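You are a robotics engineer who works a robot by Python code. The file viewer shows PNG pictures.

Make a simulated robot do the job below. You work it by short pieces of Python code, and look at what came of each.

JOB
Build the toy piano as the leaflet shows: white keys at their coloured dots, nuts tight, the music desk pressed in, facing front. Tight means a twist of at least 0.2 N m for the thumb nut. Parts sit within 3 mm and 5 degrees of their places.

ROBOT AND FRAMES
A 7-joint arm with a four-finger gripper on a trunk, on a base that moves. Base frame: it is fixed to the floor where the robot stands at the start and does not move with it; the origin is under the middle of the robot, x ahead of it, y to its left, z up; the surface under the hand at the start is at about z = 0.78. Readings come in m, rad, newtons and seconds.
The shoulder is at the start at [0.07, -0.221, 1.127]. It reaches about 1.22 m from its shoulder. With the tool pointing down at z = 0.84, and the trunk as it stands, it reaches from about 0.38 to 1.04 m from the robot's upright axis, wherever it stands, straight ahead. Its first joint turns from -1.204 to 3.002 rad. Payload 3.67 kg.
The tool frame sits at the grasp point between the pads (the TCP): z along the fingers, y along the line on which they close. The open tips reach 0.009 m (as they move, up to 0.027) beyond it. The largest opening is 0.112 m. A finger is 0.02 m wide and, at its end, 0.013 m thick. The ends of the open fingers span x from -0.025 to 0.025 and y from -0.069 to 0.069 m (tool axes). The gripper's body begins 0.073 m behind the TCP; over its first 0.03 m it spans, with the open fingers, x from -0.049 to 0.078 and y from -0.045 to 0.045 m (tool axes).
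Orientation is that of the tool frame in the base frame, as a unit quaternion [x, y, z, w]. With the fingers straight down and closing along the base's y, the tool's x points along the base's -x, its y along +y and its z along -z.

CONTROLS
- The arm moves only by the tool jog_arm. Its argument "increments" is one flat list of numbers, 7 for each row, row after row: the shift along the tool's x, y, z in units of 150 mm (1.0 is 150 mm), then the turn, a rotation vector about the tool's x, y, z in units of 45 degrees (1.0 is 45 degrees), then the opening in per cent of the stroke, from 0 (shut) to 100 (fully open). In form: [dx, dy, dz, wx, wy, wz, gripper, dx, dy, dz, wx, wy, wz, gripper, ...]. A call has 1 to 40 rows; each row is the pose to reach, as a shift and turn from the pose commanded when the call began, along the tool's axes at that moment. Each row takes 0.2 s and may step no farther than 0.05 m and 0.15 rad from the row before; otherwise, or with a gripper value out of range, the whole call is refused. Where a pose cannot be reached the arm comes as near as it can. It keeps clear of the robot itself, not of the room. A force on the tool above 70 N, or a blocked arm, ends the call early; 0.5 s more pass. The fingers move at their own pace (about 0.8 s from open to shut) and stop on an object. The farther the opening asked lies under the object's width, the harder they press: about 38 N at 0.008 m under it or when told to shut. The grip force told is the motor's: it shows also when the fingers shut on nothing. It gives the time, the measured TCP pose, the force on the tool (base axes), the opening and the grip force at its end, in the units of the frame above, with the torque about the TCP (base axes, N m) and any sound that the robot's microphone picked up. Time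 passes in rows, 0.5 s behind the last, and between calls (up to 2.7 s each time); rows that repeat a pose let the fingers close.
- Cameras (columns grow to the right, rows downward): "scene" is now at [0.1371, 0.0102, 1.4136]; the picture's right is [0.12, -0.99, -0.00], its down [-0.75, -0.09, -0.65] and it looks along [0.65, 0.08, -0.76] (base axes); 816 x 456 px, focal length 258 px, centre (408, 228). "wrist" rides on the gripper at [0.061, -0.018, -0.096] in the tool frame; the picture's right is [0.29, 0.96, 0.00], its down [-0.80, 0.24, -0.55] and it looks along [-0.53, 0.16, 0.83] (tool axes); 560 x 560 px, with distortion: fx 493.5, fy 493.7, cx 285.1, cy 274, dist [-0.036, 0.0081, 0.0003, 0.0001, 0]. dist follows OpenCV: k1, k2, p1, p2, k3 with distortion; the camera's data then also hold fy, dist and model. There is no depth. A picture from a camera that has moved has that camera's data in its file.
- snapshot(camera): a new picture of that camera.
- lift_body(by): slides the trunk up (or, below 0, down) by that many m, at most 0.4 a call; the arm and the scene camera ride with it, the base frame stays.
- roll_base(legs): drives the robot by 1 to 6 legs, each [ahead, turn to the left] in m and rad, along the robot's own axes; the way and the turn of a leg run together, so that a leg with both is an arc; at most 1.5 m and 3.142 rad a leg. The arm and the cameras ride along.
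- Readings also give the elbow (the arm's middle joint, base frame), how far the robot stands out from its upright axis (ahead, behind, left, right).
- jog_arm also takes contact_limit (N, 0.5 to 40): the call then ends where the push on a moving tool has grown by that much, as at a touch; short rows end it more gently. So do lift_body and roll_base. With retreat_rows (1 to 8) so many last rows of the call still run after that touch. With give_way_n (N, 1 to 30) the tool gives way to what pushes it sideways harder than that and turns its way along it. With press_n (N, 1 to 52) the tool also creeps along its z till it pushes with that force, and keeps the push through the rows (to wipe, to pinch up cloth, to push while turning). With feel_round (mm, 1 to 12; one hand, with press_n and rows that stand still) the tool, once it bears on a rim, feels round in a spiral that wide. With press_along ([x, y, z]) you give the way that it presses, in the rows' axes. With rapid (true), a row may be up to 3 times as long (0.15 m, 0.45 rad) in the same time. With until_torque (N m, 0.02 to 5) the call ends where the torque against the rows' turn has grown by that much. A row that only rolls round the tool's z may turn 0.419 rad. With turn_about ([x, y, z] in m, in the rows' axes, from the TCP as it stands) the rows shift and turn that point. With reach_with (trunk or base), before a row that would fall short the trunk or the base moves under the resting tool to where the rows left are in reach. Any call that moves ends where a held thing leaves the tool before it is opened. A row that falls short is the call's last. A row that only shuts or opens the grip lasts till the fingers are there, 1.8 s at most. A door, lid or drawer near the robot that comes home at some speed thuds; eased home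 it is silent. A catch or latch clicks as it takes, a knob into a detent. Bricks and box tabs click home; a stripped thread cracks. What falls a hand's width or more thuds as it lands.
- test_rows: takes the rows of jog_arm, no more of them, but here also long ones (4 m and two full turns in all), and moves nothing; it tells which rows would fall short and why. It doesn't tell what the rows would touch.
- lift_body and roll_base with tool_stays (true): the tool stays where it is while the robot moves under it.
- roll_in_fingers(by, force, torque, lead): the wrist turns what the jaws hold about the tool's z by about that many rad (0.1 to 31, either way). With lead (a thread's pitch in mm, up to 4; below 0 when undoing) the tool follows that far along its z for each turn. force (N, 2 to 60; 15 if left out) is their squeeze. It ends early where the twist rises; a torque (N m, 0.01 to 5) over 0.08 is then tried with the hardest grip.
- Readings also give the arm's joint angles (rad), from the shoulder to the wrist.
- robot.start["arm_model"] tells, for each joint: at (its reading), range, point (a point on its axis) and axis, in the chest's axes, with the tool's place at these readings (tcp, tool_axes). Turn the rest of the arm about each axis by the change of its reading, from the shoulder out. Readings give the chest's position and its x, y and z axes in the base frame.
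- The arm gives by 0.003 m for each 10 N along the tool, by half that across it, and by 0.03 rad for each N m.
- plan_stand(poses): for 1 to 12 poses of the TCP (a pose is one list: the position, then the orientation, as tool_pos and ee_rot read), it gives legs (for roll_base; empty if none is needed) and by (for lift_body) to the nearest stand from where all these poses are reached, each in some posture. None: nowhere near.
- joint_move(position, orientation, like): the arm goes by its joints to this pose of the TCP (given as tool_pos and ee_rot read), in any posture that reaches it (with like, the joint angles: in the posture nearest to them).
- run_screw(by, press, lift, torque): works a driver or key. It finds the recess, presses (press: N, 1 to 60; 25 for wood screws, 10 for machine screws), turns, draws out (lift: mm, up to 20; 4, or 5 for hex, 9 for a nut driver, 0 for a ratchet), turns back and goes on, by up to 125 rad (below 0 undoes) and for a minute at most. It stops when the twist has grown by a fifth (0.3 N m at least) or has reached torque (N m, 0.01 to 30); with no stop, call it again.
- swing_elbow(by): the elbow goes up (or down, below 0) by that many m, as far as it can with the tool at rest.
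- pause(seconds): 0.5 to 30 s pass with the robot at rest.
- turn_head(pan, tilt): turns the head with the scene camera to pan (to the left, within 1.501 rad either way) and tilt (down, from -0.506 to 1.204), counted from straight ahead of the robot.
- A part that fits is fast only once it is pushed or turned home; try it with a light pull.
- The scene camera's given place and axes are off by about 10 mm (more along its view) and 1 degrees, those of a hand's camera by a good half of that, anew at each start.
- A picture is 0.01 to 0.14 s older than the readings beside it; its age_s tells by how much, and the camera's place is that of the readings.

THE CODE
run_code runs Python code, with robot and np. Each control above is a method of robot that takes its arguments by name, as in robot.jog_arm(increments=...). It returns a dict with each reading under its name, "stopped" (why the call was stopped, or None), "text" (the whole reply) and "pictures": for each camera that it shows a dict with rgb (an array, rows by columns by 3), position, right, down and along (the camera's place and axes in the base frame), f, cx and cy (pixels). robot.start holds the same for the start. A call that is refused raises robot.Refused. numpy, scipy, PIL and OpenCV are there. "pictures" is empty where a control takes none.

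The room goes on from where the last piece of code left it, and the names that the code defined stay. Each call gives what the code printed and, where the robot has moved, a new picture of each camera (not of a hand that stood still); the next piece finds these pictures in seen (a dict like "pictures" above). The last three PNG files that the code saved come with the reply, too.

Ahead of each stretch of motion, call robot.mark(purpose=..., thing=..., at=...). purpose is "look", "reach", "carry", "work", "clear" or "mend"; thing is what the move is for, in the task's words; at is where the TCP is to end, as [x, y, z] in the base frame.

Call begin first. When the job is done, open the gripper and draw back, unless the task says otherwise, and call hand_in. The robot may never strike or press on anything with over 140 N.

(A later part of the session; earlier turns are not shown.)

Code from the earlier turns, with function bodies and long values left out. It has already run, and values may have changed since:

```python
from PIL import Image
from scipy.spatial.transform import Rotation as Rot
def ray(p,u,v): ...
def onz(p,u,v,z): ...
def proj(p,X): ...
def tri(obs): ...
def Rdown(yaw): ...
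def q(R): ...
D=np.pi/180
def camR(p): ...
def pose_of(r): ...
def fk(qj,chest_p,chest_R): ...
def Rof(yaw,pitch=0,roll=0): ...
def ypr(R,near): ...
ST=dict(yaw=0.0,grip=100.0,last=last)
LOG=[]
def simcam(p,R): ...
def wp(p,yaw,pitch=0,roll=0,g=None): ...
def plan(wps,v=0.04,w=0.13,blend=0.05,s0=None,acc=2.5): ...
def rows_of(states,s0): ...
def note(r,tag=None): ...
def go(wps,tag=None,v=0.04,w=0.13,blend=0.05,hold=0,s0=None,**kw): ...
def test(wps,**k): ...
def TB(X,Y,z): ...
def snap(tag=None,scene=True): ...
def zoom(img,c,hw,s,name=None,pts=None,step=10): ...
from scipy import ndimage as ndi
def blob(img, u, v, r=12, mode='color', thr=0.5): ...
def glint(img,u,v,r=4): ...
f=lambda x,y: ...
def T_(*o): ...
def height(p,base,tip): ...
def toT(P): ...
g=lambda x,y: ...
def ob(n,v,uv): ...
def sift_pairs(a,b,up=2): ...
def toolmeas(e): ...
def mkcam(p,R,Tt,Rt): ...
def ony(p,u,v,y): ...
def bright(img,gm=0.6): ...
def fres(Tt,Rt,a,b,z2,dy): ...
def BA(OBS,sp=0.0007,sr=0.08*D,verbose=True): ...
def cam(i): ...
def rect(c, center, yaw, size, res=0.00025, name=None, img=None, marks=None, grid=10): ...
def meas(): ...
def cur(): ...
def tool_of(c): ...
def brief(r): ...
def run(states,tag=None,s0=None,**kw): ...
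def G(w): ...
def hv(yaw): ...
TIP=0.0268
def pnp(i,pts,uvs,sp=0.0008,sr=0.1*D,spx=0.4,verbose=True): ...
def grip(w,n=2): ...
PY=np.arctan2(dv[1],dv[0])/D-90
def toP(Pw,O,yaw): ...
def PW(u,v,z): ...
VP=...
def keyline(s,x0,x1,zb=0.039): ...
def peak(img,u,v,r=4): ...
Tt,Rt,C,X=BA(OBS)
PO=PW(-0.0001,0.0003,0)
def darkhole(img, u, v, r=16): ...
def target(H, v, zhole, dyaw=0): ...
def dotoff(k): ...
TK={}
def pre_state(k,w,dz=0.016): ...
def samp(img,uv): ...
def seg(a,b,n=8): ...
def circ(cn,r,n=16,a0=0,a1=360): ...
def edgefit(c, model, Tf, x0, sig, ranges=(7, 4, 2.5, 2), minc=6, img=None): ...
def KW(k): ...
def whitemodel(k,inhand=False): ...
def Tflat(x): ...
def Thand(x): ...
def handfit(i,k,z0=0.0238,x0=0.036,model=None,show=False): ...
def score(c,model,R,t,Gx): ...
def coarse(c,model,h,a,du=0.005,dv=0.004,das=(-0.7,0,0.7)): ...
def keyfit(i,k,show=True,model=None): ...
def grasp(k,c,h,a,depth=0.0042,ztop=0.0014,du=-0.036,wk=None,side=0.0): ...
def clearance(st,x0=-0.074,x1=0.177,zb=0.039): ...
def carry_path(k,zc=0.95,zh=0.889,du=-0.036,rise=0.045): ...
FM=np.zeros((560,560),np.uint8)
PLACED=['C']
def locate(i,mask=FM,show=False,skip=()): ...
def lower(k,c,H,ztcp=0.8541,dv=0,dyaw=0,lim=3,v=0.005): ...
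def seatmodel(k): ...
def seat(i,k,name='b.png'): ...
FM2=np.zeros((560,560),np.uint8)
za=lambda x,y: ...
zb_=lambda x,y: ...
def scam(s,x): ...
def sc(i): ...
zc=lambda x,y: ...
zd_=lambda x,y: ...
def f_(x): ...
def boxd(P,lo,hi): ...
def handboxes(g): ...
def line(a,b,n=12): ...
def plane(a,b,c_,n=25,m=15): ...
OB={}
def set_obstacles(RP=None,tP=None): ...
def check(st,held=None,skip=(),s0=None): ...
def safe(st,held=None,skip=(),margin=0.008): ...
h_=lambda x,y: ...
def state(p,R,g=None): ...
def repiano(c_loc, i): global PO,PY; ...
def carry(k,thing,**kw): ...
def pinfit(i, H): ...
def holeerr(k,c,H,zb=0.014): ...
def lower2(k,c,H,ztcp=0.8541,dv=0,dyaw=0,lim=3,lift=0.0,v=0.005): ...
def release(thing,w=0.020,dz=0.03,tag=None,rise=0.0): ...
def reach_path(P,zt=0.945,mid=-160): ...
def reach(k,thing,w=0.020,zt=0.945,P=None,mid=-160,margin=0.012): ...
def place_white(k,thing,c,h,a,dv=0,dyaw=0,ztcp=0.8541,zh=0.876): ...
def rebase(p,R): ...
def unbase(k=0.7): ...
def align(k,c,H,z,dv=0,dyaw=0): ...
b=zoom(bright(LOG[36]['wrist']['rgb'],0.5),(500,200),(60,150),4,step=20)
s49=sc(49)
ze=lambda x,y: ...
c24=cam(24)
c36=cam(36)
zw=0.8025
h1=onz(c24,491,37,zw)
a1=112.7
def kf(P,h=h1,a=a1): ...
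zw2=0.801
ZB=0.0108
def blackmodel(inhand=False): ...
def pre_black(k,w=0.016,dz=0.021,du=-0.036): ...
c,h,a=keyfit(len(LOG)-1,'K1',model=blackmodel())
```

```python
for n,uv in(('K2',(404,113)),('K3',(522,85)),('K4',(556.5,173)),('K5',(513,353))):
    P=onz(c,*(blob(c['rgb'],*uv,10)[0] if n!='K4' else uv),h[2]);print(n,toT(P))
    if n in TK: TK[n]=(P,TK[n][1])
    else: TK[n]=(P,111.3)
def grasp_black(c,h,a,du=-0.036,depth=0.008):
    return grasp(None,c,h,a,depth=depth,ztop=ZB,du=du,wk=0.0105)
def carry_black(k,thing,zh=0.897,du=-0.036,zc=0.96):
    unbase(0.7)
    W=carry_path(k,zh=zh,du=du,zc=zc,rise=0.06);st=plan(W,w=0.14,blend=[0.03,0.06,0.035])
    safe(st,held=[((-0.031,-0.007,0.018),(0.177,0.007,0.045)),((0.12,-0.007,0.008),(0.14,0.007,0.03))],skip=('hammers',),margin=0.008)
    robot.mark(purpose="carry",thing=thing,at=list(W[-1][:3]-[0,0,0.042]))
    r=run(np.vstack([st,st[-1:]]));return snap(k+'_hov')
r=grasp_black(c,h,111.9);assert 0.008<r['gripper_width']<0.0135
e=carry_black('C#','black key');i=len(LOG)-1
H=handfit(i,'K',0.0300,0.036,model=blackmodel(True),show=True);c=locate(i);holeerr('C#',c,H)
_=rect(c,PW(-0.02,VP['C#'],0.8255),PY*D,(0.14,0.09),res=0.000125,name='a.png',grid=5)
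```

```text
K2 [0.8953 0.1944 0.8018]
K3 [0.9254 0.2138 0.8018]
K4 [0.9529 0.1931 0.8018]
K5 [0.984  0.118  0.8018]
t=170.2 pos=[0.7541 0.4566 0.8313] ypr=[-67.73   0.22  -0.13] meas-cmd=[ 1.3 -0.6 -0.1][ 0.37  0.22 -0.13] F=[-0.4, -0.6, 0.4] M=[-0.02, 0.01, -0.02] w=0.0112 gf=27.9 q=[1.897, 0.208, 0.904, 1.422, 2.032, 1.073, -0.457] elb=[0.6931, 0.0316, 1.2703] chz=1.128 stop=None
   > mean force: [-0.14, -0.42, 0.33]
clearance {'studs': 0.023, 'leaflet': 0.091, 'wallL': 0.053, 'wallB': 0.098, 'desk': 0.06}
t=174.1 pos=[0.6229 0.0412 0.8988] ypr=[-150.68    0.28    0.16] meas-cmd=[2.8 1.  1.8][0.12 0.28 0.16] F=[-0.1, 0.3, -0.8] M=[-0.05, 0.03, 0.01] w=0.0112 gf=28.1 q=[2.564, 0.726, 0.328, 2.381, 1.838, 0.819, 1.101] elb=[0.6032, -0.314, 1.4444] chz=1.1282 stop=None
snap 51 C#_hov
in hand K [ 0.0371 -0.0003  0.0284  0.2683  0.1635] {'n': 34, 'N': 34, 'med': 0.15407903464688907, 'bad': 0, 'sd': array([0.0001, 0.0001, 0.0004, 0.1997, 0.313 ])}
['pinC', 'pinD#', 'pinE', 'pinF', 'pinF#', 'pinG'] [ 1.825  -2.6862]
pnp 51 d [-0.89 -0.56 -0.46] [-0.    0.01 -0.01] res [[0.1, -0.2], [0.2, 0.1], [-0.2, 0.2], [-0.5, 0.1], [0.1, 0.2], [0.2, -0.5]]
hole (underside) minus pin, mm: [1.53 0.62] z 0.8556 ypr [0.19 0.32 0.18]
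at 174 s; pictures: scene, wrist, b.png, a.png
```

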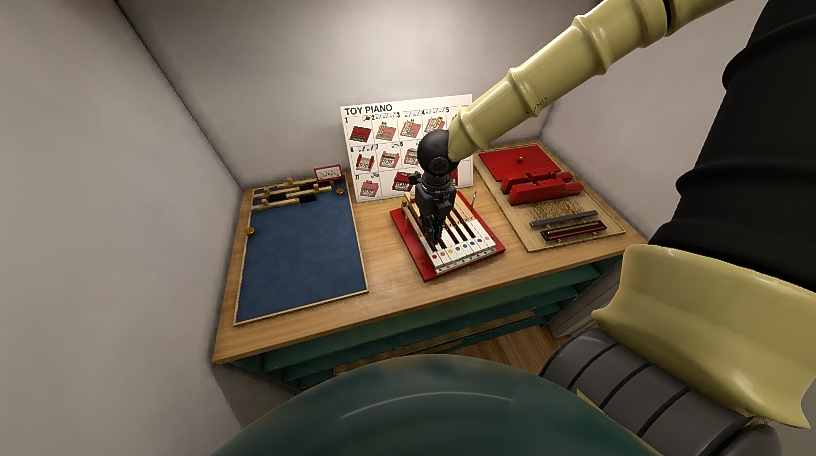

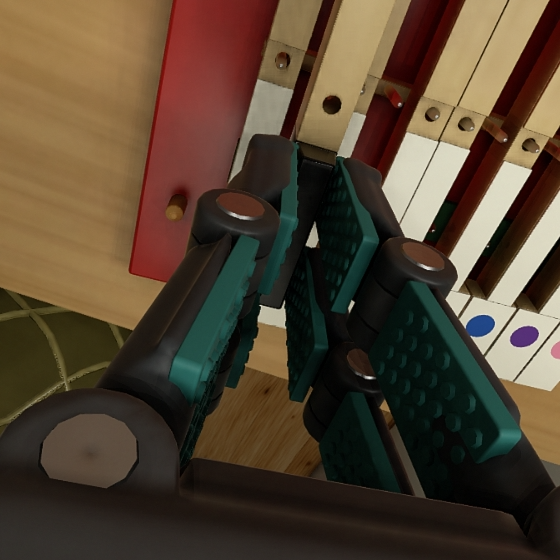

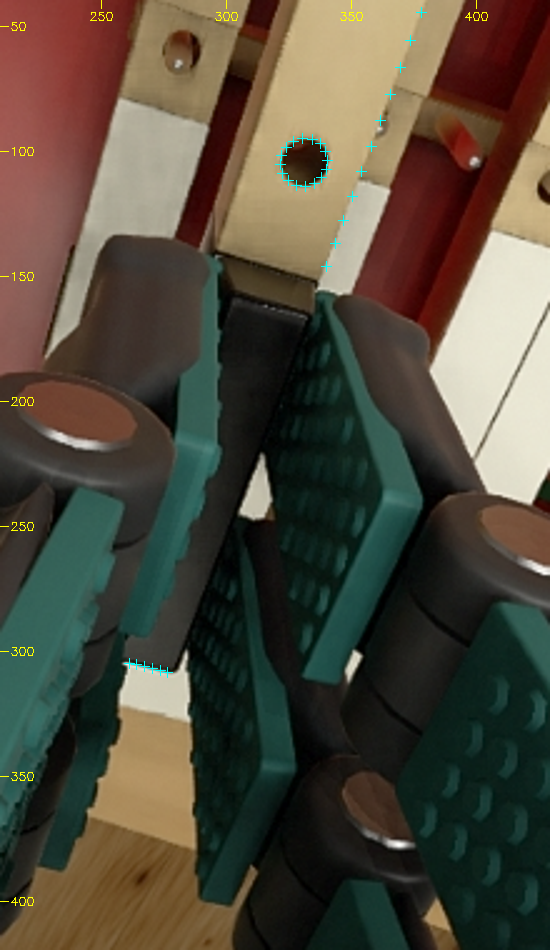

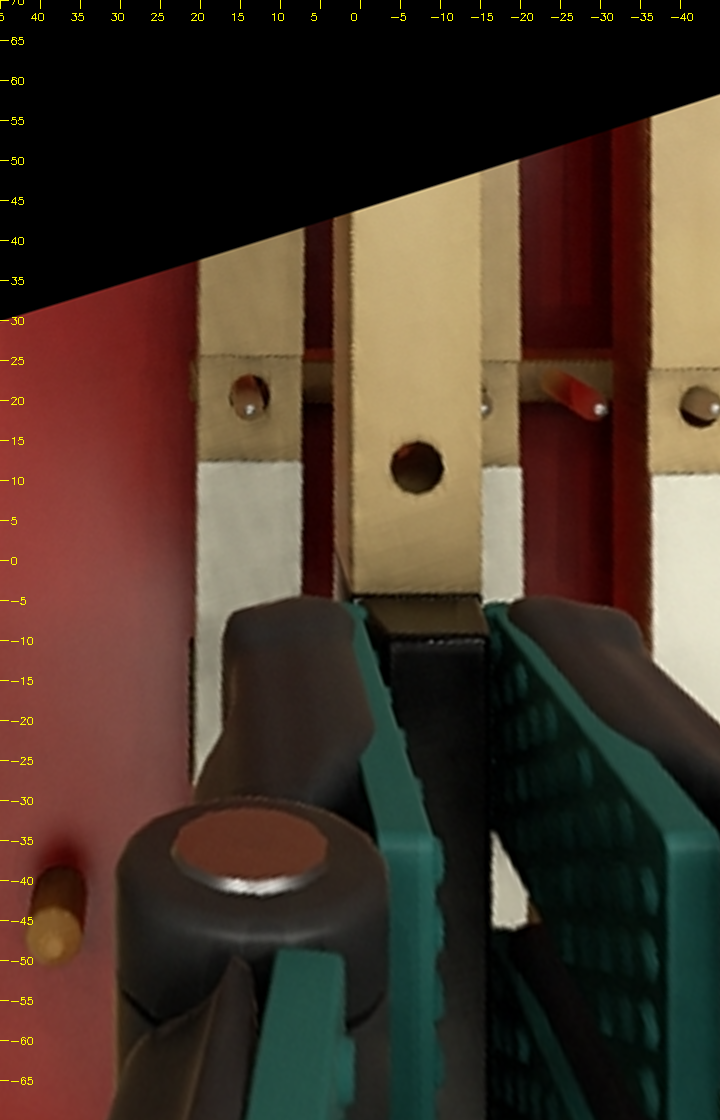

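```python
def bstate(k,H,zunder,pitch,dyaw=0,dv=0,du=0):
    yaw=PY-180+dyaw;R=Rof(yaw*D,pitch*D);return wp(PW(du,VP[k]+dv,zunder+0.007)-R@(H[:3]+[0,0,0.007]),yaw,pitch)
def black_approach(k,c,H,dyaw=0,dv=0):
    rebase(*tool_of(c));A=bstate(k,H,0.8505,-3,dyaw,dv);B=bstate(k,H,0.8345,-3,dyaw,dv)
    st=plan([A,B],v=0.006,w=0.03,blend=0.004,acc=1.5);r=run(st,contact_limit=3);snap(k+'_al')
    i=len(LOG)-1;c=locate(i);err=holeerr(k,c,H);return r,c,err
def black_down(k,c,H,dyaw=0,dv=0,zend=0.8127):
    rebase(*tool_of(c));s=cur();q_=toP(s[:3]+Rof(*s[3:6])@(H[:3]+[0,0,0.014]),PO,PY)
    A=bstate(k,H,min(q_[2],0.8335),-3,dyaw,dv);B=bstate(k,H,0.818,-3,dyaw,dv);E=bstate(k,H,zend,0,dyaw,dv);A[6]=ST['grip']
    st=np.vstack([[A],plan([B,E],v=0.004,w=0.02,blend=0.002,acc=1,s0=A)]);r=run(st,contact_limit=4);snap(k+'_down')
    i=len(LOG)-1;c=locate(i);err=holeerr(k,c,H);Image.fromarray(pinfit(i,H)).save('a.png');return r,c,err
r,c,err=black_approach('C#',c,H,dyaw=0.1)
```

```text
t=175.8 pos=[0.6198 0.0385 0.8767] ypr=[-150.79   -3.84   -0.18] meas-cmd=[2.1 0.1 1.8][-0.1  -0.84 -0.18] F=[1.1, 0.7, 1.3] M=[0.14, -0.34, 0.0] w=0.0112 gf=27.6 q=[2.548, 0.7, 0.281, 2.419, 1.667, 0.723, 1.237] elb=[0.6053, -0.2985, 1.4454] chz=1.1272 stop=None
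snap 52 C#_al
['pinC', 'pinD#', 'pinE', 'pinF', 'pinF#'] [ 0.3478 -2.1464]
pnp 52 d [-0.48 -0.41  0.16] [ 0.    0.   -0.01] res [[-0.1, -0.0], [0.2, -0.0], [0.0, -0.0], [-0.1, 0.1], [-0.1, -0.0]]
hole (underside) minus pin, mm: [2.08 0.42] z 0.8368 ypr [ 0.14 -3.91 -0.12]
at 176 s; pictures: scene, wrist
```

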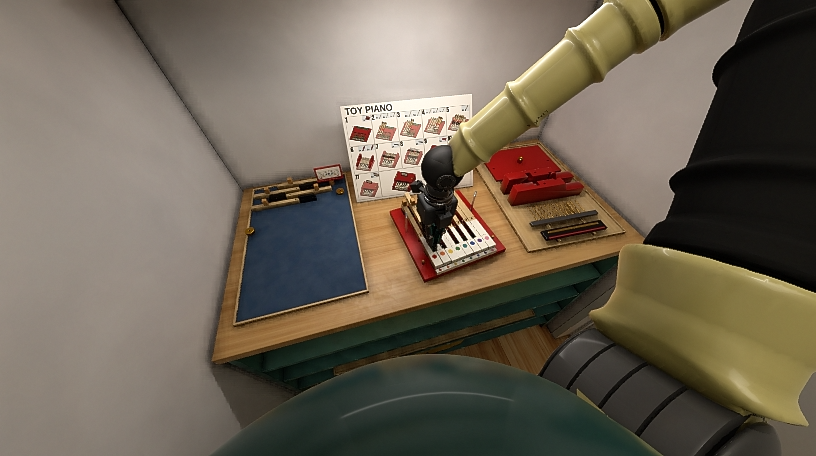

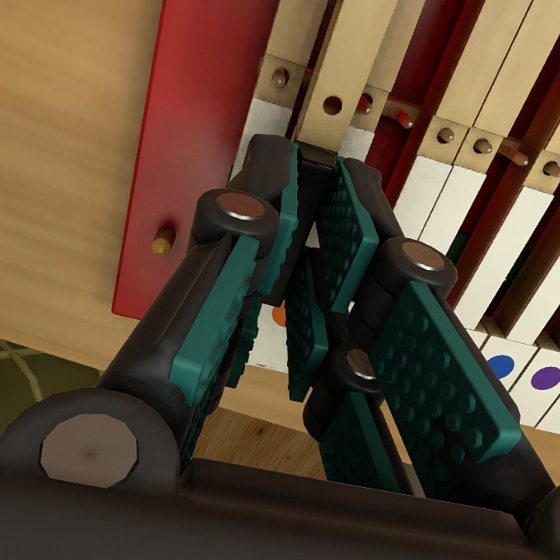

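```python
a=zoom(LOG[52]['scene']['rgb'],(418,208),(28,22),14,step=10);b=zoom(LOG[49]['scene']['rgb'],(418,208),(28,22),14,step=10)
Image.fromarray(np.hstack([a,b])).save('a.png')
def edge_v(c,v0,us,z,rng=0.0025,sign=None):
    I=c['rgb'].astype(np.float32);out=[]
    for u in us:
        vs=v0+np.arange(-rng,rng+1e-9,0.00005);P=np.array([[PW(u+du,v,z) for v in vs] for du in(-0.0005,0,0.0005)])
        uv=proj(c,P.reshape(-1,3)).reshape(3,-1,2)
        if uv.min()<2 or uv.max()>557: out.append(np.nan);continue
        pr=samp(I,uv).mean(0)[:,1];gr=ndi.gaussian_filter1d(pr,3,order=1);gr=np.abs(gr) if sign is None else gr*sign
        out.append(vs[gr.argmax()])
    return np.array(out)
import io,contextlib
def quiet(f,*a,**k):
    with contextlib.redirect_stdout(io.StringIO()): return f(*a,**k)
c51=quiet(locate,51)
for nm,v0,sg in(('C right',VP['C']-0.00655,1),('C left',VP['C']+0.00655,-1),('D right',VP['D']-0.00655,1),('E left',VP['E']+0.00655,-1)):
    us=[0.026,0.022,0.018,0.014,0.010];e1=edge_v(c51,v0,us,0.8251,sign=sg);us2=[-0.010,-0.015,-0.02,-0.025];e2=edge_v(c51,v0,us2,0.8265,sign=sg)
    print(nm,np.round((np.r_[e1,e2]-v0)*1000,2))
for j in(27,31,35,37,38,39,40):
    cj=quiet(locate,j,mask=FM2 if LOG[j]['tag']=='released' else FM)
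    for k in('C','D','E'):
        v0=VP[k]-0.00655;us=np.array([0.012,0.008,-0.012,-0.025,-0.04,-0.05,-0.06]);e=np.r_[edge_v(cj,v0,us[:2],0.8251,sign=1),edge_v(cj,v0,us[2:],0.8265,sign=1)]
        print(j,k,np.round((e-v0)*1000,2))
```

```text
C right [  nan   nan -0.55 -0.45 -0.5  -0.2  -0.2  -0.05  1.9 ]
C left [  nan   nan   nan -0.6  -0.3  -0.2  -0.2  -0.2  -0.15]
D right [0.7  0.7  0.65 0.65 0.55 0.7  0.65 0.55 1.8 ]
E left [-0.75 -0.8  -0.75 -0.8  -0.8  -0.3  -0.3  -0.4  -0.4 ]
27 C [  nan   nan -0.2  -0.1   0.15  0.15  0.2 ]
27 D [ 0.8   0.7   0.55 -1.5   1.5   1.1  -1.9 ]
27 E [-0.6  -0.55 -0.25 -0.2  -0.2  -0.15 -0.2 ]
31 C [  nan   nan -0.2  -0.05  0.1   0.2   0.35]
31 D [ 0.9   0.85  0.55  0.5   0.35 -0.7  -0.5 ]
31 E [-0.35 -0.3  -0.15 -0.25 -2.35 -2.5  -0.8 ]
35 C [  nan   nan -0.25 -0.1   0.1   0.15  0.3 ]
35 D [ nan  nan 0.6  0.45 0.35 0.25 0.1 ]
35 E [-0.1  -0.1  -0.2  -0.15 -0.15 -0.1   0.35]
37 C [nan nan nan nan nan nan nan]
37 D [ nan  nan 0.5  0.4  0.25 0.2  0.1 ]
37 E [  nan   nan -0.3  -0.25 -0.25 -0.3  -0.3 ]
38 C [nan nan nan nan nan nan nan]
38 D [nan nan nan nan nan nan nan]
38 E [  nan   nan -0.15 -0.25 -0.25 -0.35 -0.3 ]
39 C [nan nan nan nan nan nan nan]
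39 D [nan nan nan nan nan nan nan]
39 E [  nan   nan -0.2  -0.2  -0.2  -0.25 -0.25]
40 C [nan nan nan nan nan nan nan]
40 D [ nan  nan 0.55 0.45 0.2  0.25 0.15]
40 E [  nan   nan -0.25 -0.2  -0.35 -0.35 -0.3 ]
at 176 s; pictures: a.png
```

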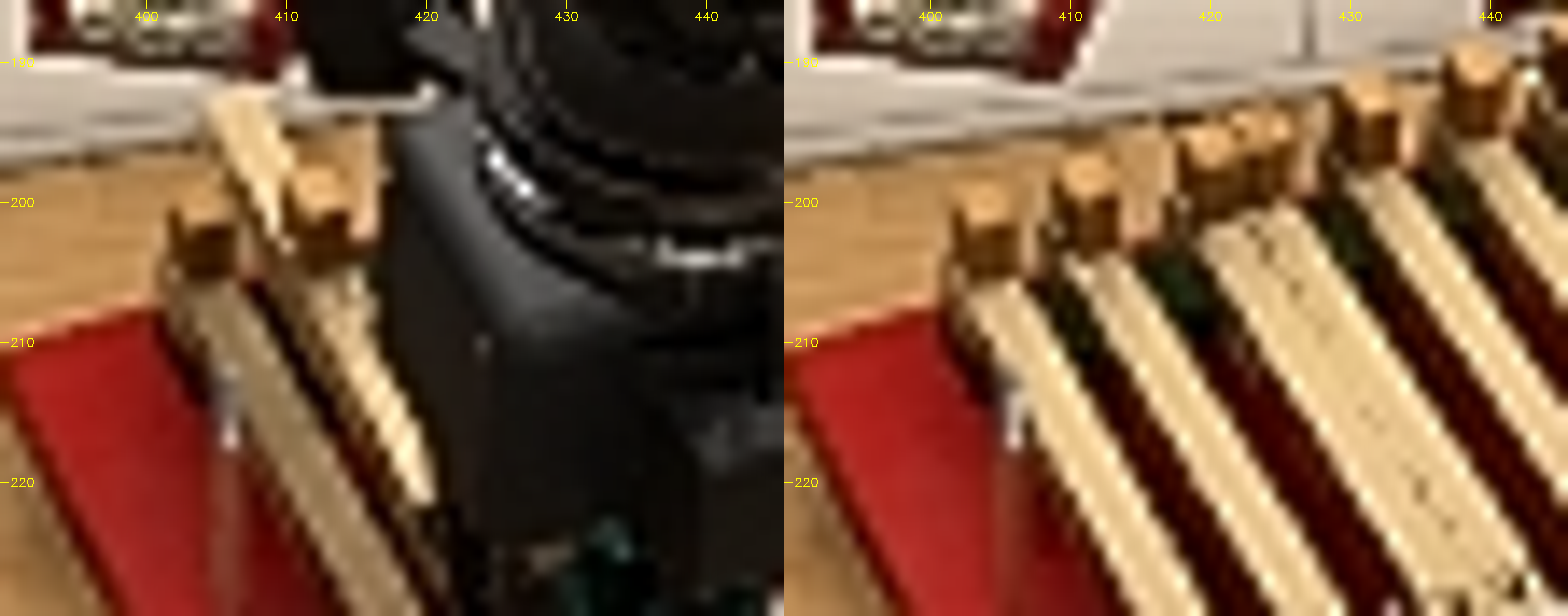

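```python
def kstate(k,H,zunder,pitch,roll=0,tail=0,dv=0,du=0):
    yaw=PY-180+np.arctan2(tail-dv,0.125)/D;R=Rof(yaw*D,pitch*D,roll*D)
    return wp(PW(du,VP[k]+dv,zunder)-R@(H[:3]+[0,0,0.014]),yaw,pitch,roll)
def spread_path(k,H,side=1,mid=0.0,t0=-0.0016,t1=0.0027,t2=0.0010):
    return [kstate(k,H,0.843,-3,10*side,mid+t0*side,du=0.0004),kstate(k,H,0.837,-3,10*side,mid+t0*side,du=0.0004),kstate(k,H,0.8365,-3,10*side,mid+t1*side,du=0.0004),kstate(k,H,0.8338,-3,0,mid+t2*side,du=0.0004)]
# the hand is deflected by the contact: keep the commanded pose as the reference
s=cur();ST['cmd']=np.r_[(s[:3]+tool_of(c)[0])/2,s[3:]];
up=cur();up[2]+=0.006
st=plan([up]+spread_path('C#',H),v=0.005,w=0.04,blend=0.001,acc=1);safe(st,skip=('hammers',))
robot.mark(purpose="work",thing="black key (between the white keys)",at=list(st[-1][:3]))
n1=len(st);r=run(st,contact_limit=5);snap('C#_spread');i=len(LOG)-1;c=locate(i);holeerr('C#',c,H)
_=rect(c,PW(-0.02,VP['C#'],0.8255),PY*D,(0.14,0.09),res=0.00016,name='a.png',grid=5)
```

```text
clearance {'studs': 0.053}
t=178.8 pos=[0.6204 0.0374 0.8755] ypr=[-150.43   -3.4    -0.29] meas-cmd=[ 2.6 -0.9  1.3][-0.1  -0.4  -0.29] F=[0.1, 0.0, -0.1] M=[0.04, 0.0, -0.01] w=0.0112 gf=27.4 q=[2.55, 0.702, 0.276, 2.419, 1.677, 0.721, 1.216] elb=[0.6045, -0.3022, 1.4408] chz=1.1272 stop=None
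snap 53 C#_spread
['pinC', 'pinD#', 'pinE', 'pinF', 'pinF#'] [ 0.9321 -3.4877]
pnp 53 d [-0.76 -0.68 -0.12] [-0.01  0.   -0.08] res [[0.1, -0.2], [0.1, -0.1], [-0.1, 0.1], [-0.2, 0.0], [0.0, 0.2]]
hole (underside) minus pin, mm: [ 0.33 -0.96] z 0.8346 ypr [ 0.35 -3.46 -0.25]
at 179 s; pictures: scene, wrist, a.png
```

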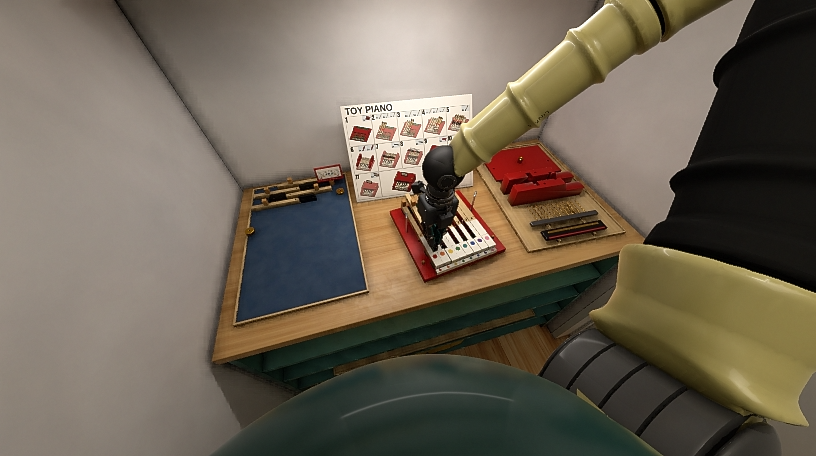

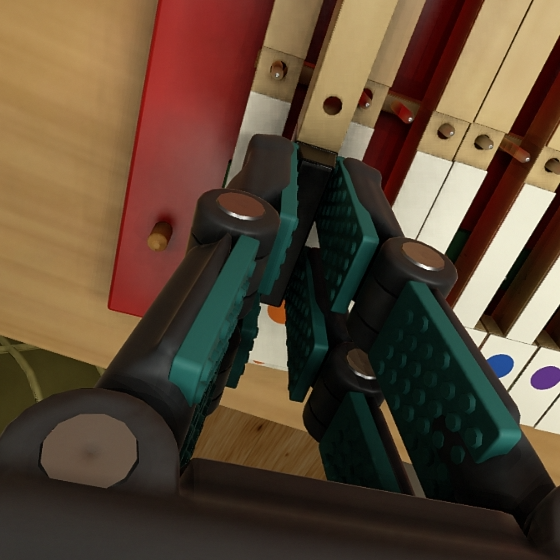

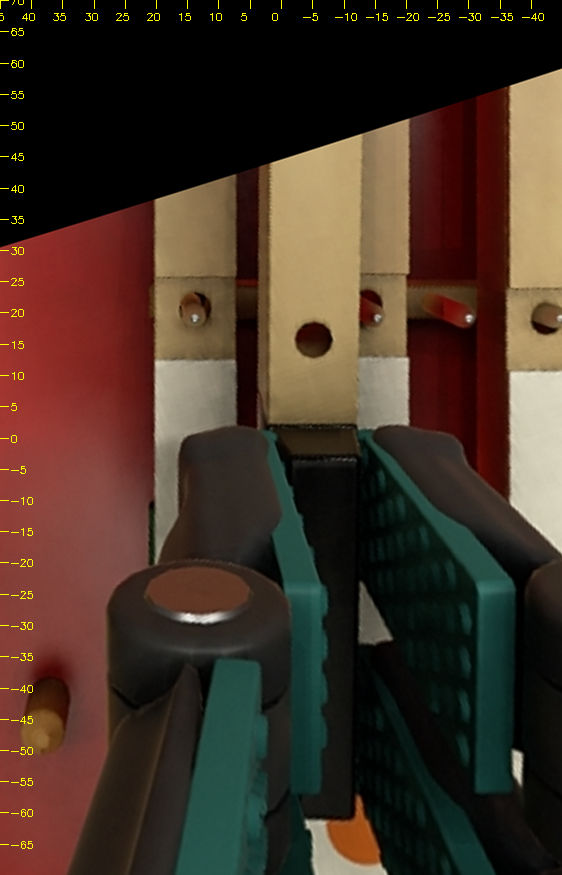

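```python
robot.mark(purpose="carry",thing="black key",at=list(bstate('C#',H,0.8127,0)[:3]))
r,c,err=black_down('C#',c,H,dyaw=0.1)
```

```text
t=181.0 pos=[0.621  0.0388 0.8534] ypr=[-151.04   -0.39   -0.14] meas-cmd=[ 1.8 -0.5 -1.7][-0.35 -0.39 -0.14] F=[0.6, 0.4, 0.5] M=[-0.03, -0.01, -0.02] w=0.0112 gf=27.4 q=[2.487, 0.688, 0.288, 2.386, 1.716, 0.723, 1.196] elb=[0.6239, -0.2857, 1.4304] chz=1.1272 stop=stopped in row 8: the force on the tool changed by as much as was asked; the commanded pose now lies on the row's line, as far along as the tool got
   > stopped in row 8: the force on the tool changed by as much as was asked; the commanded pose now lies on the row's line, as far along as the tool got
snap 54 C#_down
['pinC', 'pinD', 'pinD#', 'pinE', 'pinF'] [ 1.7117 -2.8414]
pnp 54 d [-0.73  0.12  0.92] [-0.01 -0.01 -0.02] res [[0.1, -0.6], [-0.2, 0.5], [-0.2, 0.3], [0.0, 0.1], [0.2, -0.3]]
hole (underside) minus pin, mm: [-0.55 -0.  ] z 0.8124 ypr [-0.17 -0.38 -0.1 ]
at 181 s; pictures: scene, wrist, a.png
```

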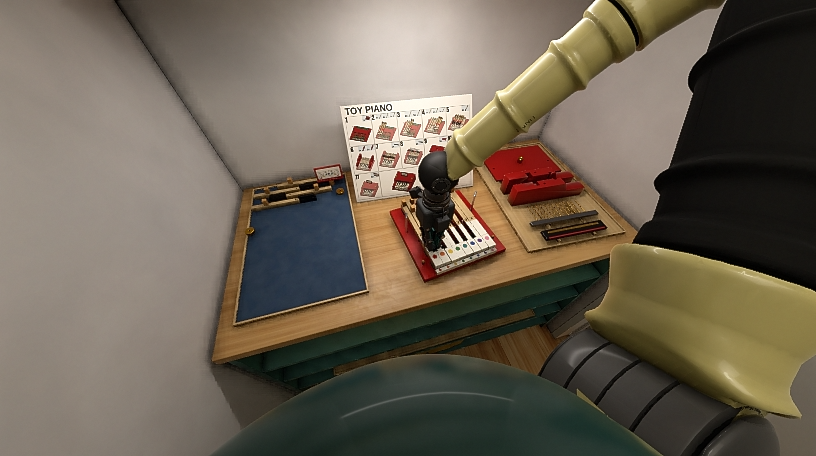

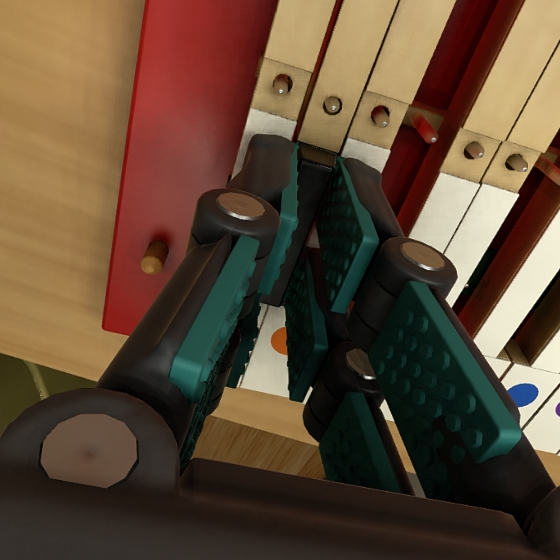

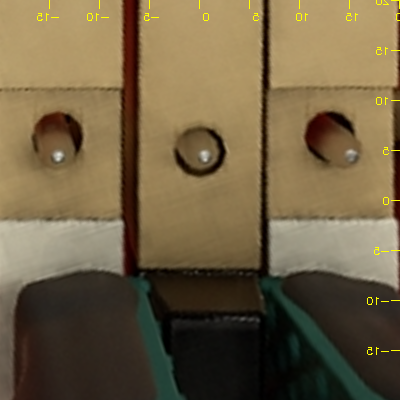

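```python
rebase(*tool_of(c));ST['bias']*=0
e=release('black key',w=0.016,rise=0.0015,dz=0.035);PLACED.append('C#');i=len(LOG)-1
def seat_black(i,k):
    c=locate(i,mask=FM2)
    def Tf(x): return Rot.from_euler('ZY',[x[3]*D,x[4]*D]).as_matrix(),x[:3]
    m=[x for x in blackmodel() if np.hypot(x[0][0],x[0][1])>0.004]+seg((-0.0125,-0.003,ZB),(-0.0125,0.003,ZB),5)
    x,inf=edgefit(c,m,Tf,np.r_[PW(0,VP[k],0.8251),PY,0],[0.0007,0.0007,0.002,0.5,1.0],ranges=(4,3,2,2))
    print('seat',k,'uvz',toP(x[:3],PO,PY)-[0,VP[k],0.8251],'yaw',round(x[3]-PY,2),'front up',round(x[4],2),{q_:inf[q_] for q_ in('n','N','med','bad','sd')})
    rect(c,PW(-0.035,VP[k]-0.01,0.8255),PY*D,(0.15,0.14),res=0.0002,name='b.png');return c
def tails(c,keys):
    for k in keys:
        w=KW(k)/2
        for nm,v0,sg in((' right',VP[k]-w,1),(' left',VP[k]+w,-1)):
            us=np.array([0.04,0.034,0.028,0.022,0.016,0.010,-0.012,-0.025,-0.04,-0.05,-0.06]);e_=np.r_[edge_v(c,v0,us[:6],0.8251,sign=sg,rng=0.0018),edge_v(c,v0,us[6:],0.8265,sign=sg,rng=0.0018)]
            print(k+nm,np.round((e_-v0)*1000,2))
c=seat_black(i,'C#');tails(c,['D','E','F','G'])
unbase(0.3)
e=reach('K2','black key',P=pre_black('K2'));c,h,a=keyfit(len(LOG)-1,'K2',model=blackmodel())
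```

```text
t=182.5 pos=[0.6211 0.0398 0.8906] ypr=[-151.04   -0.39   -0.14] meas-cmd=[ 2.6  0.8 -0.4][-0.08 -0.01 -0.03] F=[0.5, 0.1, -0.3] M=[-0.01, -0.01, 0.02] w=0.0166 gf=0.0 q=[2.564, 0.71, 0.305, 2.389, 1.81, 0.782, 1.126] elb=[0.6063, -0.3093, 1.4466] chz=1.1272 stop=None
snap 55 released
['pinC', 'pinC#', 'pinD', 'pinD#', 'pinE', 'pinF', 'pinF#', 'pinG'] [ 0.4375 -2.682 ]
pnp 55 d [-0.64 -0.51  0.21] [-0.    0.01 -0.03] res [[-0.0, -0.2], [0.0, -0.0], [-0.1, 0.3], [0.3, -0.1], [-0.2, -0.0], [-0.1, 0.2], [0.4, 0.0], [-0.2, -0.1]]
seat C# uvz [ 0.0004 -0.0003  0.0013] yaw 0.22 front up 2.2 {'n': 31, 'N': 33, 'med': 0.2460364167285839, 'bad': 4, 'sd': array([0.0003, 0.0005, 0.0015, 0.1794, 0.9304])}
D right [ nan  nan 0.1  0.1  0.1  0.15 0.55 0.45 1.5  1.65 0.7 ]
D left [ nan  nan  nan 0.   0.05 0.05 0.45 0.35 0.35 0.4  0.45]
E right [  nan -0.6  -0.6  -0.6  -0.65 -0.65 -0.05 -0.1  -0.2  -1.25  1.6 ]
E left [  nan   nan -0.8  -0.8  -0.8  -0.8  -0.3  -0.35  1.6   0.85 -0.1 ]
F right [  nan -0.05 -0.   -0.1  -0.05 -0.1   0.6   0.55  0.45 -0.85 -1.7 ]
F left [  nan -0.15 -0.2  -0.2  -0.25 -0.25  0.35  0.3   0.2   0.6   1.2 ]
G right [ nan  nan  nan  nan  nan  nan 0.85 0.8  0.8  0.8  0.75]
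G left [  nan   nan   nan   nan -0.15 -0.15  0.7   0.7   0.7   0.45 -0.3 ]
clearance {'studs': 0.025, 'hammers': 0.078, 'leaflet': 0.087, 'wallB': 0.067, 'desk': 0.039}
t=186.5 pos=[0.7802 0.4716 0.853 ] ypr=[-67.41   0.03   0.16] meas-cmd=[0.2 2.5 0.4][-0.01  0.03  0.16] F=[1.1, -0.4, -0.2] M=[0.01, 0.02, 0.0] w=0.0166 gf=0.2 q=[1.89, 0.197, 0.927, 1.335, 2.056, 1.122, -0.524] elb=[0.6887, 0.0397, 1.269] chz=1.126 stop=None
snap 56 K2_pre
K2 score 33 [  0.7665   0.5036   0.8041 111.7779] shift [0.3 1.2 2.3] -0.82 {'n': 43, 'N': 44, 'med': 0.07556862475707585, 'bad': 0, 'sd': array([0.0001, 0.0001, 0.0002, 0.058 ])}
at 186 s; pictures: scene, wrist, b.png, a.png
```

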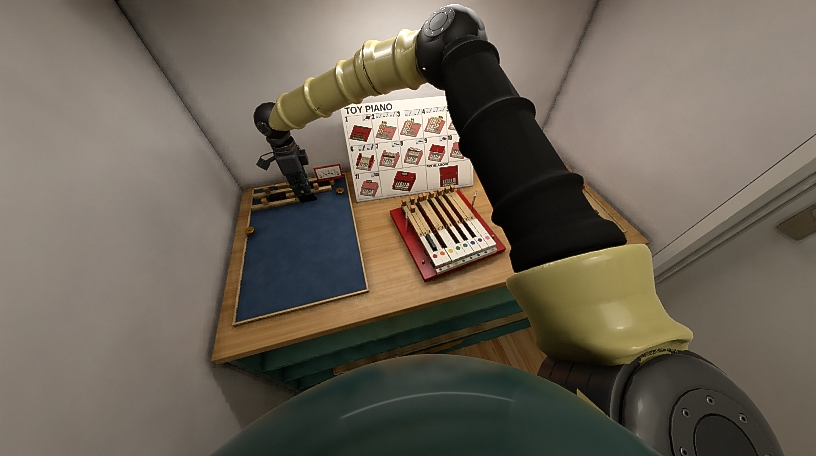

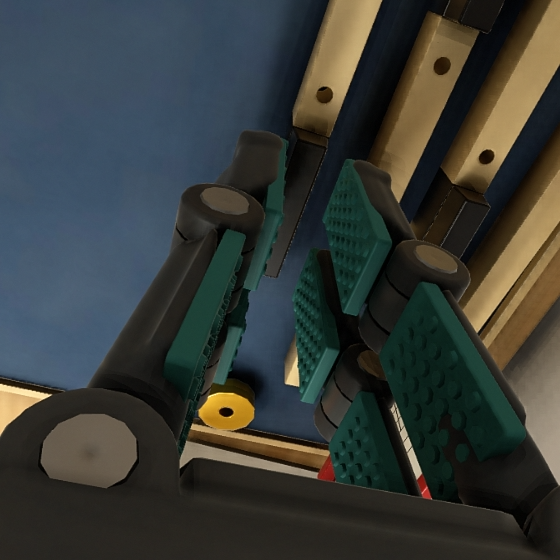

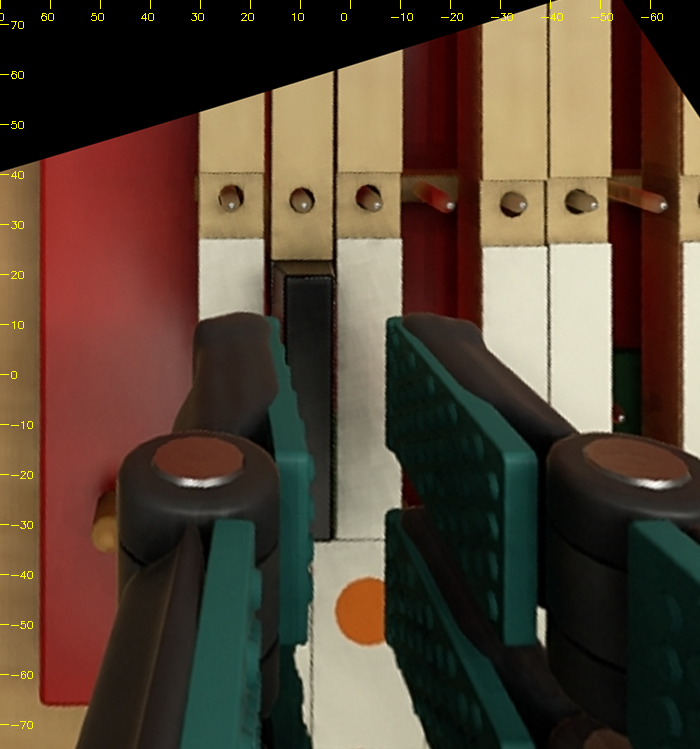

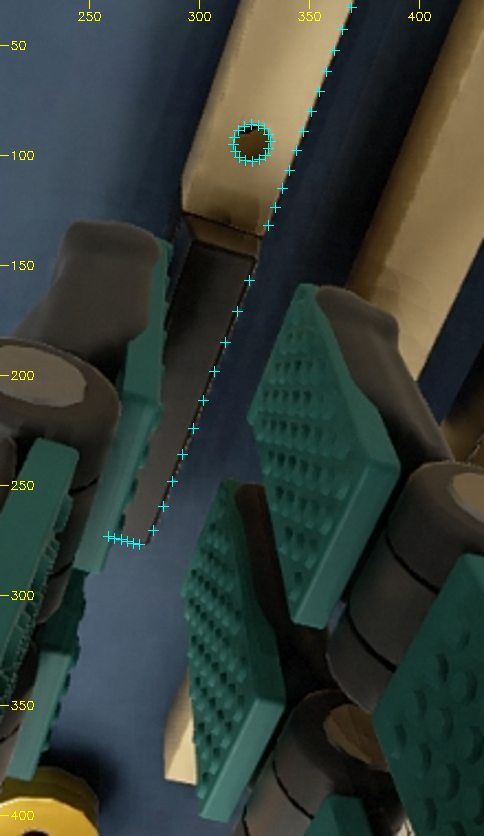

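```python
HB=0.0154
def bstate(k,H,zunder,pitch,dyaw=0,dv=0,du=0):
    yaw=PY-180+dyaw;R=Rof(yaw*D,pitch*D);return wp(PW(du,VP[k]+dv,zunder+0.007)-R@(H[:3]+[0,0,HB-0.007]),yaw,pitch)
def kstate(k,H,zunder,pitch,roll=0,tail=0,dv=0,du=0):
    yaw=PY-180+np.arctan2(tail-dv,0.125)/D;R=Rof(yaw*D,pitch*D,roll*D)
    return wp(PW(du,VP[k]+dv,zunder)-R@(H[:3]+[0,0,HB]),yaw,pitch,roll)
def black_approach(k,c,H,dyaw=0,dv=0):
    rebase(*tool_of(c));A=bstate(k,H,0.848,-3,dyaw,dv);B=bstate(k,H,0.8338,-3,dyaw,dv)
    st=plan([A,B],v=0.006,w=0.03,blend=0.004,acc=1.5);r=run(st,contact_limit=3);snap(k+'_al')
    i=len(LOG)-1;c=locate(i);err=holeerr(k,c,H,HB);return r,c,err
def black_down(k,c,H,dyaw=0,dv=0,zend=0.8125):
    rebase(*tool_of(c));s=cur();q_=toP(s[:3]+Rof(*s[3:6])@(H[:3]+[0,0,HB]),PO,PY)
    A=bstate(k,H,min(q_[2],0.8335),-3,dyaw,dv);B=bstate(k,H,0.818,-3,dyaw,dv);E=bstate(k,H,zend,0,dyaw,dv);A[6]=ST['grip']
    st=np.vstack([[A],plan([B,E],v=0.004,w=0.02,blend=0.002,acc=1,s0=A)]);r=run(st,contact_limit=4);snap(k+'_down')
    i=len(LOG)-1;c=locate(i);err=holeerr(k,c,H,HB);Image.fromarray(pinfit(i,H)).save('a.png');return r,c,err
for n,uv in(('K3',(442,66)),('K4',(487,157))):
    P=onz(c,*blob(c['rgb'],*uv,11)[0],0.8038);print(n,toT(P));TK[n]=(P,TK[n][1])
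c56=c
h[2]=0.8038
r=grasp_black(c,h,112.0,depth=0.0088);assert 0.008<r['gripper_width']<0.0135
e=carry_black('D#','black key',zh=0.895);i=len(LOG)-1
H=handfit(i,'K',0.0287,0.036,model=blackmodel(True));c=locate(i);holeerr('D#',c,H,HB)
assert abs(H[1])<0.0007 and abs(H[2]-0.0287)<0.0015
r,c,err=black_approach('D#',c,H)
```

```text
K3 [0.9259 0.2145 0.8038]
K4 [0.9533 0.1942 0.8038]
t=188.3 pos=[0.7815 0.4697 0.8309] ypr=[-67.82   0.16  -0.03] meas-cmd=[ 1.5 -0.5 -1.7][ 0.18  0.16 -0.03] F=[-0.7, 0.5, 0.8] M=[-0.03, -0.03, 0.0] w=0.0113 gf=27.1 q=[1.868, 0.194, 0.918, 1.332, 2.042, 1.103, -0.513] elb=[0.6935, 0.0415, 1.2533] chz=1.126 stop=None
   > mean force: [0.16, 0.2, 0.34]
clearance {'studs': 0.024, 'leaflet': 0.077, 'wallL': 0.052, 'wallB': 0.067, 'desk': 0.033}
t=192.5 pos=[0.6332 0.0163 0.8935] ypr=[-150.82   -0.14   -0.08] meas-cmd=[-0.6  0.8 -1.5][-0.02 -0.14 -0.08] F=[0.6, -1.1, -1.0] M=[-0.01, 0.03, 0.01] w=0.0113 gf=27.0 q=[2.592, 0.805, 0.288, 2.382, 1.794, 0.857, 1.066] elb=[0.5999, -0.3521, 1.4235] chz=1.1272 stop=None
snap 57 D#_hov
in hand K [ 0.0365 -0.0003  0.0278  0.3448  0.1468] {'n': 34, 'N': 34, 'med': 0.12288345597168368, 'bad': 0, 'sd': array([0.0001, 0.0001, 0.0003, 0.1956, 0.2667])}
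['pinC', 'pinC#', 'pinD', 'pinF', 'pinF#', 'pinG', 'pinG#', 'pinA', 'bpG#'] [-2.8364 -2.0285]
pnp 57 d [ 0.32 -0.55  1.62] [-0.02 -0.02 -0.02] res [[-0.1, -0.1], [-0.1, -0.2], [0.2, 0.0], [-0.1, 0.1], [0.1, 0.0], [-0.4, 0.2], [0.1, 0.1], [0.0, -0.2], [0.3, -0.0]]
hole (underside) minus pin, mm: [-0.38  0.86] z 0.8512 ypr [-0.01 -0.19  0.  ]
t=194.0 pos=[0.6349 0.0142 0.8756] ypr=[-150.81   -2.64    0.33] meas-cmd=[3.  0.1 0.6][-0.02  0.36  0.33] F=[0.0, 0.5, -0.5] M=[0.0, 0.03, -0.03] w=0.0113 gf=26.4 q=[2.567, 0.794, 0.262, 2.402, 1.681, 0.803, 1.148] elb=[0.6054, -0.3445, 1.4199] chz=1.1272 stop=None
snap 58 D#_al
['pinC', 'pinC#', 'pinD', 'pinF', 'pinF#', 'pinG', 'pinG#'] [ 1.0927 -2.4478]
pnp 58 d [-0.69 -0.25  0.26] [ 0.    0.01 -0.04] res [[-0.1, -0.1], [0.1, -0.0], [0.1, -0.1], [-0.0, 0.5], [0.1, -0.2], [-0.1, 0.0], [-0.0, -0.1]]
hole (underside) minus pin, mm: [ 0.82 -0.8 ] z 0.8341 ypr [ 0.05 -2.72  0.37]
at 194 s; pictures: scene, wrist
```

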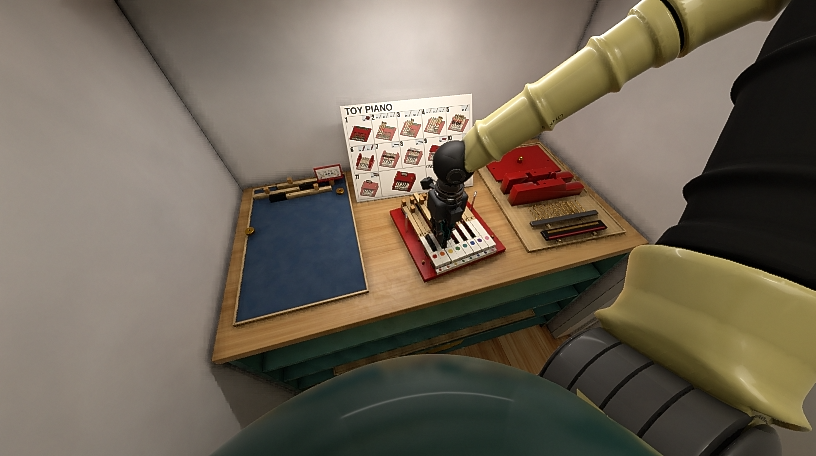

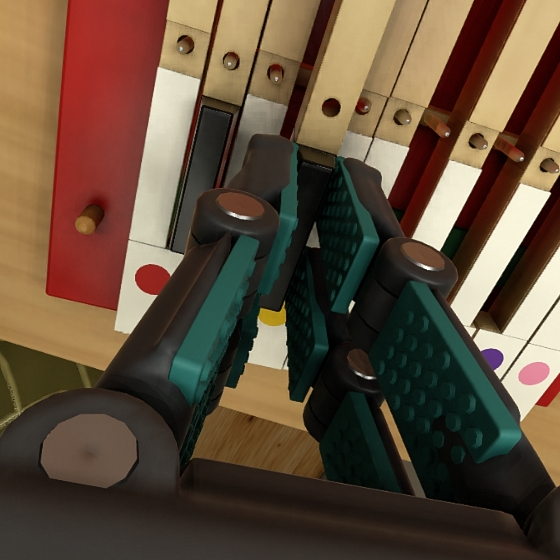

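```python
r,c,err=black_down('D#',c,H)
```

```text
t=195.9 pos=[0.6351 0.0157 0.8554] ypr=[-150.82   -0.06   -0.22] meas-cmd=[ 1.6  0.7 -0.3][-0.02 -0.06 -0.22] F=[0.0, 0.2, -1.0] M=[0.0, 0.02, 0.03] w=0.0113 gf=26.2 q=[2.512, 0.785, 0.272, 2.374, 1.709, 0.798, 1.121] elb=[0.6224, -0.3328, 1.4078] chz=1.1272 stop=None
snap 59 D#_down
['pinC', 'pinC#', 'pinD', 'pinE', 'pinF', 'pinF#', 'pinG'] [-0.7818 -4.8362]
pnp 59 d [-0.59 -0.72  0.97] [-0.03 -0.02 -0.15] res [[0.0, -0.4], [0.2, 0.0], [-0.1, -0.2], [-0.0, 0.2], [-0.0, 0.4], [-0.4, 0.2], [0.3, -0.2]]
hole (underside) minus pin, mm: [ 0.18 -0.13] z 0.8134 ypr [-0.04 -0.09 -0.09]
at 196 s; pictures: scene, wrist, a.png
```

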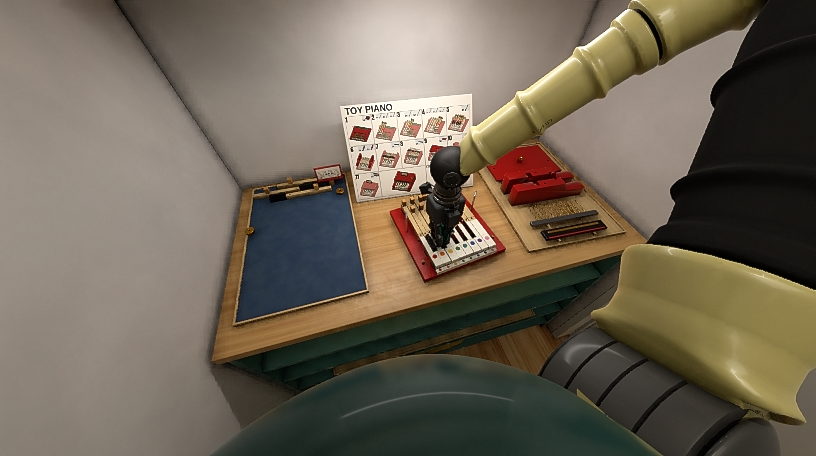

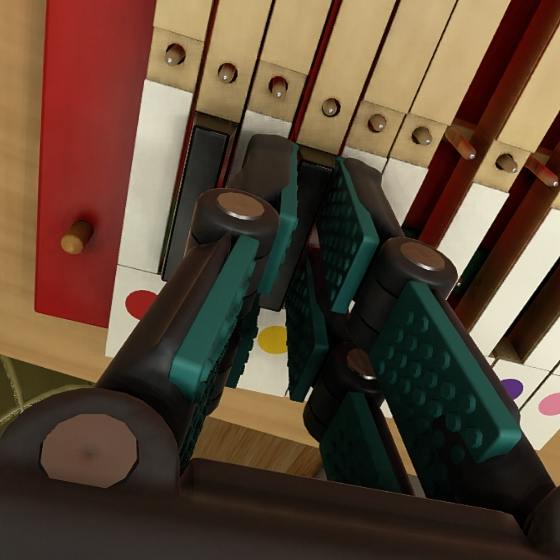

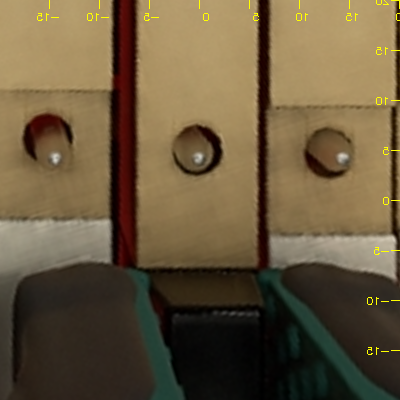

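```python
rebase(*tool_of(c));ST['bias']*=0
e=release('black key',w=0.0155,rise=0.001,dz=0.035);PLACED.append('D#');i=len(LOG)-1
def seat_black(i,k,zoomname='b.png'):
    c=locate(i,mask=FM2)
    def Tf(x): return Rot.from_euler('ZY',[x[3]*D,x[4]*D]).as_matrix(),x[:3]
    m=[x for x in blackmodel() if np.hypot(x[0][0],x[0][1])>0.004]+seg((-0.0125,-0.003,ZB),(-0.0125,0.003,ZB),5)
    x,inf=edgefit(c,m,Tf,np.r_[PW(0,VP[k],0.8265),PY,0],[0.0007,0.0007,0.002,0.5,1.0],ranges=(4,3,2,2))
    print('seat',k,'uvz',toP(x[:3],PO,PY)-[0,VP[k],0.8265],'yaw',round(x[3]-PY,2),'front up',round(x[4],2),{q_:inf[q_] for q_ in('n','N','med','bad','sd')})
    rect(c,PW(-0.035,VP[k]-0.01,0.8265),PY*D,(0.15,0.14),res=0.0002,name=zoomname);return c
def tails(c,keys):
    for k in keys:
        w=KW(k)/2
        for nm,v0,sg in((' right',VP[k]-w,1),(' left',VP[k]+w,-1)):
            us=np.array([0.04,0.034,0.028,0.022,0.016,0.010,-0.012,-0.025,-0.04,-0.05,-0.06]);e_=edge_v(c,v0,us,0.8265,sign=sg,rng=0.0018)
            print(k+nm,np.round((e_-v0)*1000,2))
c=seat_black(i,'D#');tails(c,['F','G'])
for j in(45,49): print(j);tails(quiet(locate,j,mask=FM2),['G','A','B'])
a_=rect(c56,TB(0.96,0.14,0.785),21*D,(0.2,0.24),res=0.0003,img=bright(c56['rgb']));b_=rect(C[5],TB(0.96,0.06,0.785),21*D,(0.2,0.2),res=0.0003,img=bright(C[5]['rgb']))
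Image.fromarray(np.hstack([a_,b_])).save('a.png')
```

```text
t=197.8 pos=[0.6357 0.0139 0.8918] ypr=[-150.82   -0.06   -0.22] meas-cmd=[ 2.  -1.  -0.7][ 0.01  0.03 -0.13] F=[-0.2, -0.3, 0.6] M=[-0.04, 0.01, 0.0] w=0.0159 gf=0.1 q=[2.59, 0.806, 0.283, 2.379, 1.794, 0.853, 1.059] elb=[0.5966, -0.352, 1.424] chz=1.1272 stop=None
snap 60 released
['pinC', 'pinC#', 'pinD', 'pinD#', 'pinE', 'pinF', 'pinF#', 'pinG', 'pinG#', 'pinA', 'bpG#'] [ 2.3384 -2.2314]
pnp 60 d [-0.98  0.33  0.91] [-0.01 -0.03 -0.07] res [[0.0, -0.2], [-0.0, -0.3], [-0.1, -0.1], [-0.1, 0.2], [0.0, 0.1], [-0.1, 0.3], [-0.0, 0.2], [0.2, -0.3], [0.0, 0.1], [-0.3, 0.4], [0.5, -0.3]]
seat D# uvz [ 0.0004 -0.0001  0.0022] yaw -0.24 front up 1.63 {'n': 29, 'N': 33, 'med': 0.141998969232099, 'bad': 4, 'sd': array([0.0004, 0.0005, 0.0017, 0.1935, 1.0206])}
F right [  nan   nan  0.55  0.5   0.55  0.55  0.5  -1.55 -1.55  0.1  -0.2 ]
F left [ nan  nan 0.35 0.3  0.3  0.25 0.25 1.6  1.05 0.3  0.1 ]
G right [ 0.75  0.7   0.7   0.7   0.75  0.7   0.7   0.75  0.7   0.7  -1.2 ]
G left [  nan  0.55  0.5   0.55  0.55  0.55  0.65  0.55 -0.25 -0.15 -1.25]
45
G right [ nan  nan  nan  nan  nan  nan 0.65 0.7  0.65 0.7  0.75]
G left [ nan  nan  nan  nan  nan  nan 0.5  0.55 0.5  0.55 0.55]
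A right [  nan   nan   nan   nan  0.15  0.15  0.2  -0.55  1.25  0.85  0.95]
A left [  nan   nan   nan   nan   nan  0.05  0.15  0.1   0.25 -0.25 -1.55]
B right [ nan  nan  nan 0.05 0.05 0.05 0.05 0.05 0.   0.05 0.  ]
B left [  nan   nan   nan   nan -0.1  -0.1  -0.05 -0.15 -1.65 -1.3  -1.45]
49
G right [ nan  nan  nan  nan  nan  nan 0.65 0.7  0.7  0.7  0.55]
G left [ nan  nan  nan  nan  nan  nan 0.5  0.45 0.5  0.55 0.5 ]
A right [ nan  nan  nan  nan  nan 0.15 0.25 0.3  0.3  0.3  0.7 ]
A left [ nan  nan  nan  nan  nan  nan 0.05 0.05 0.1  0.15 0.15]
B right [  nan   nan   nan   nan  0.    0.    0.1   0.25 -0.7  -1.4  -1.15]
B left [  nan   nan   nan   nan   nan -0.1  -0.05 -1.05 -0.05 -1.45 -0.45]
at 198 s; pictures: scene, wrist, b.png, a.png
```

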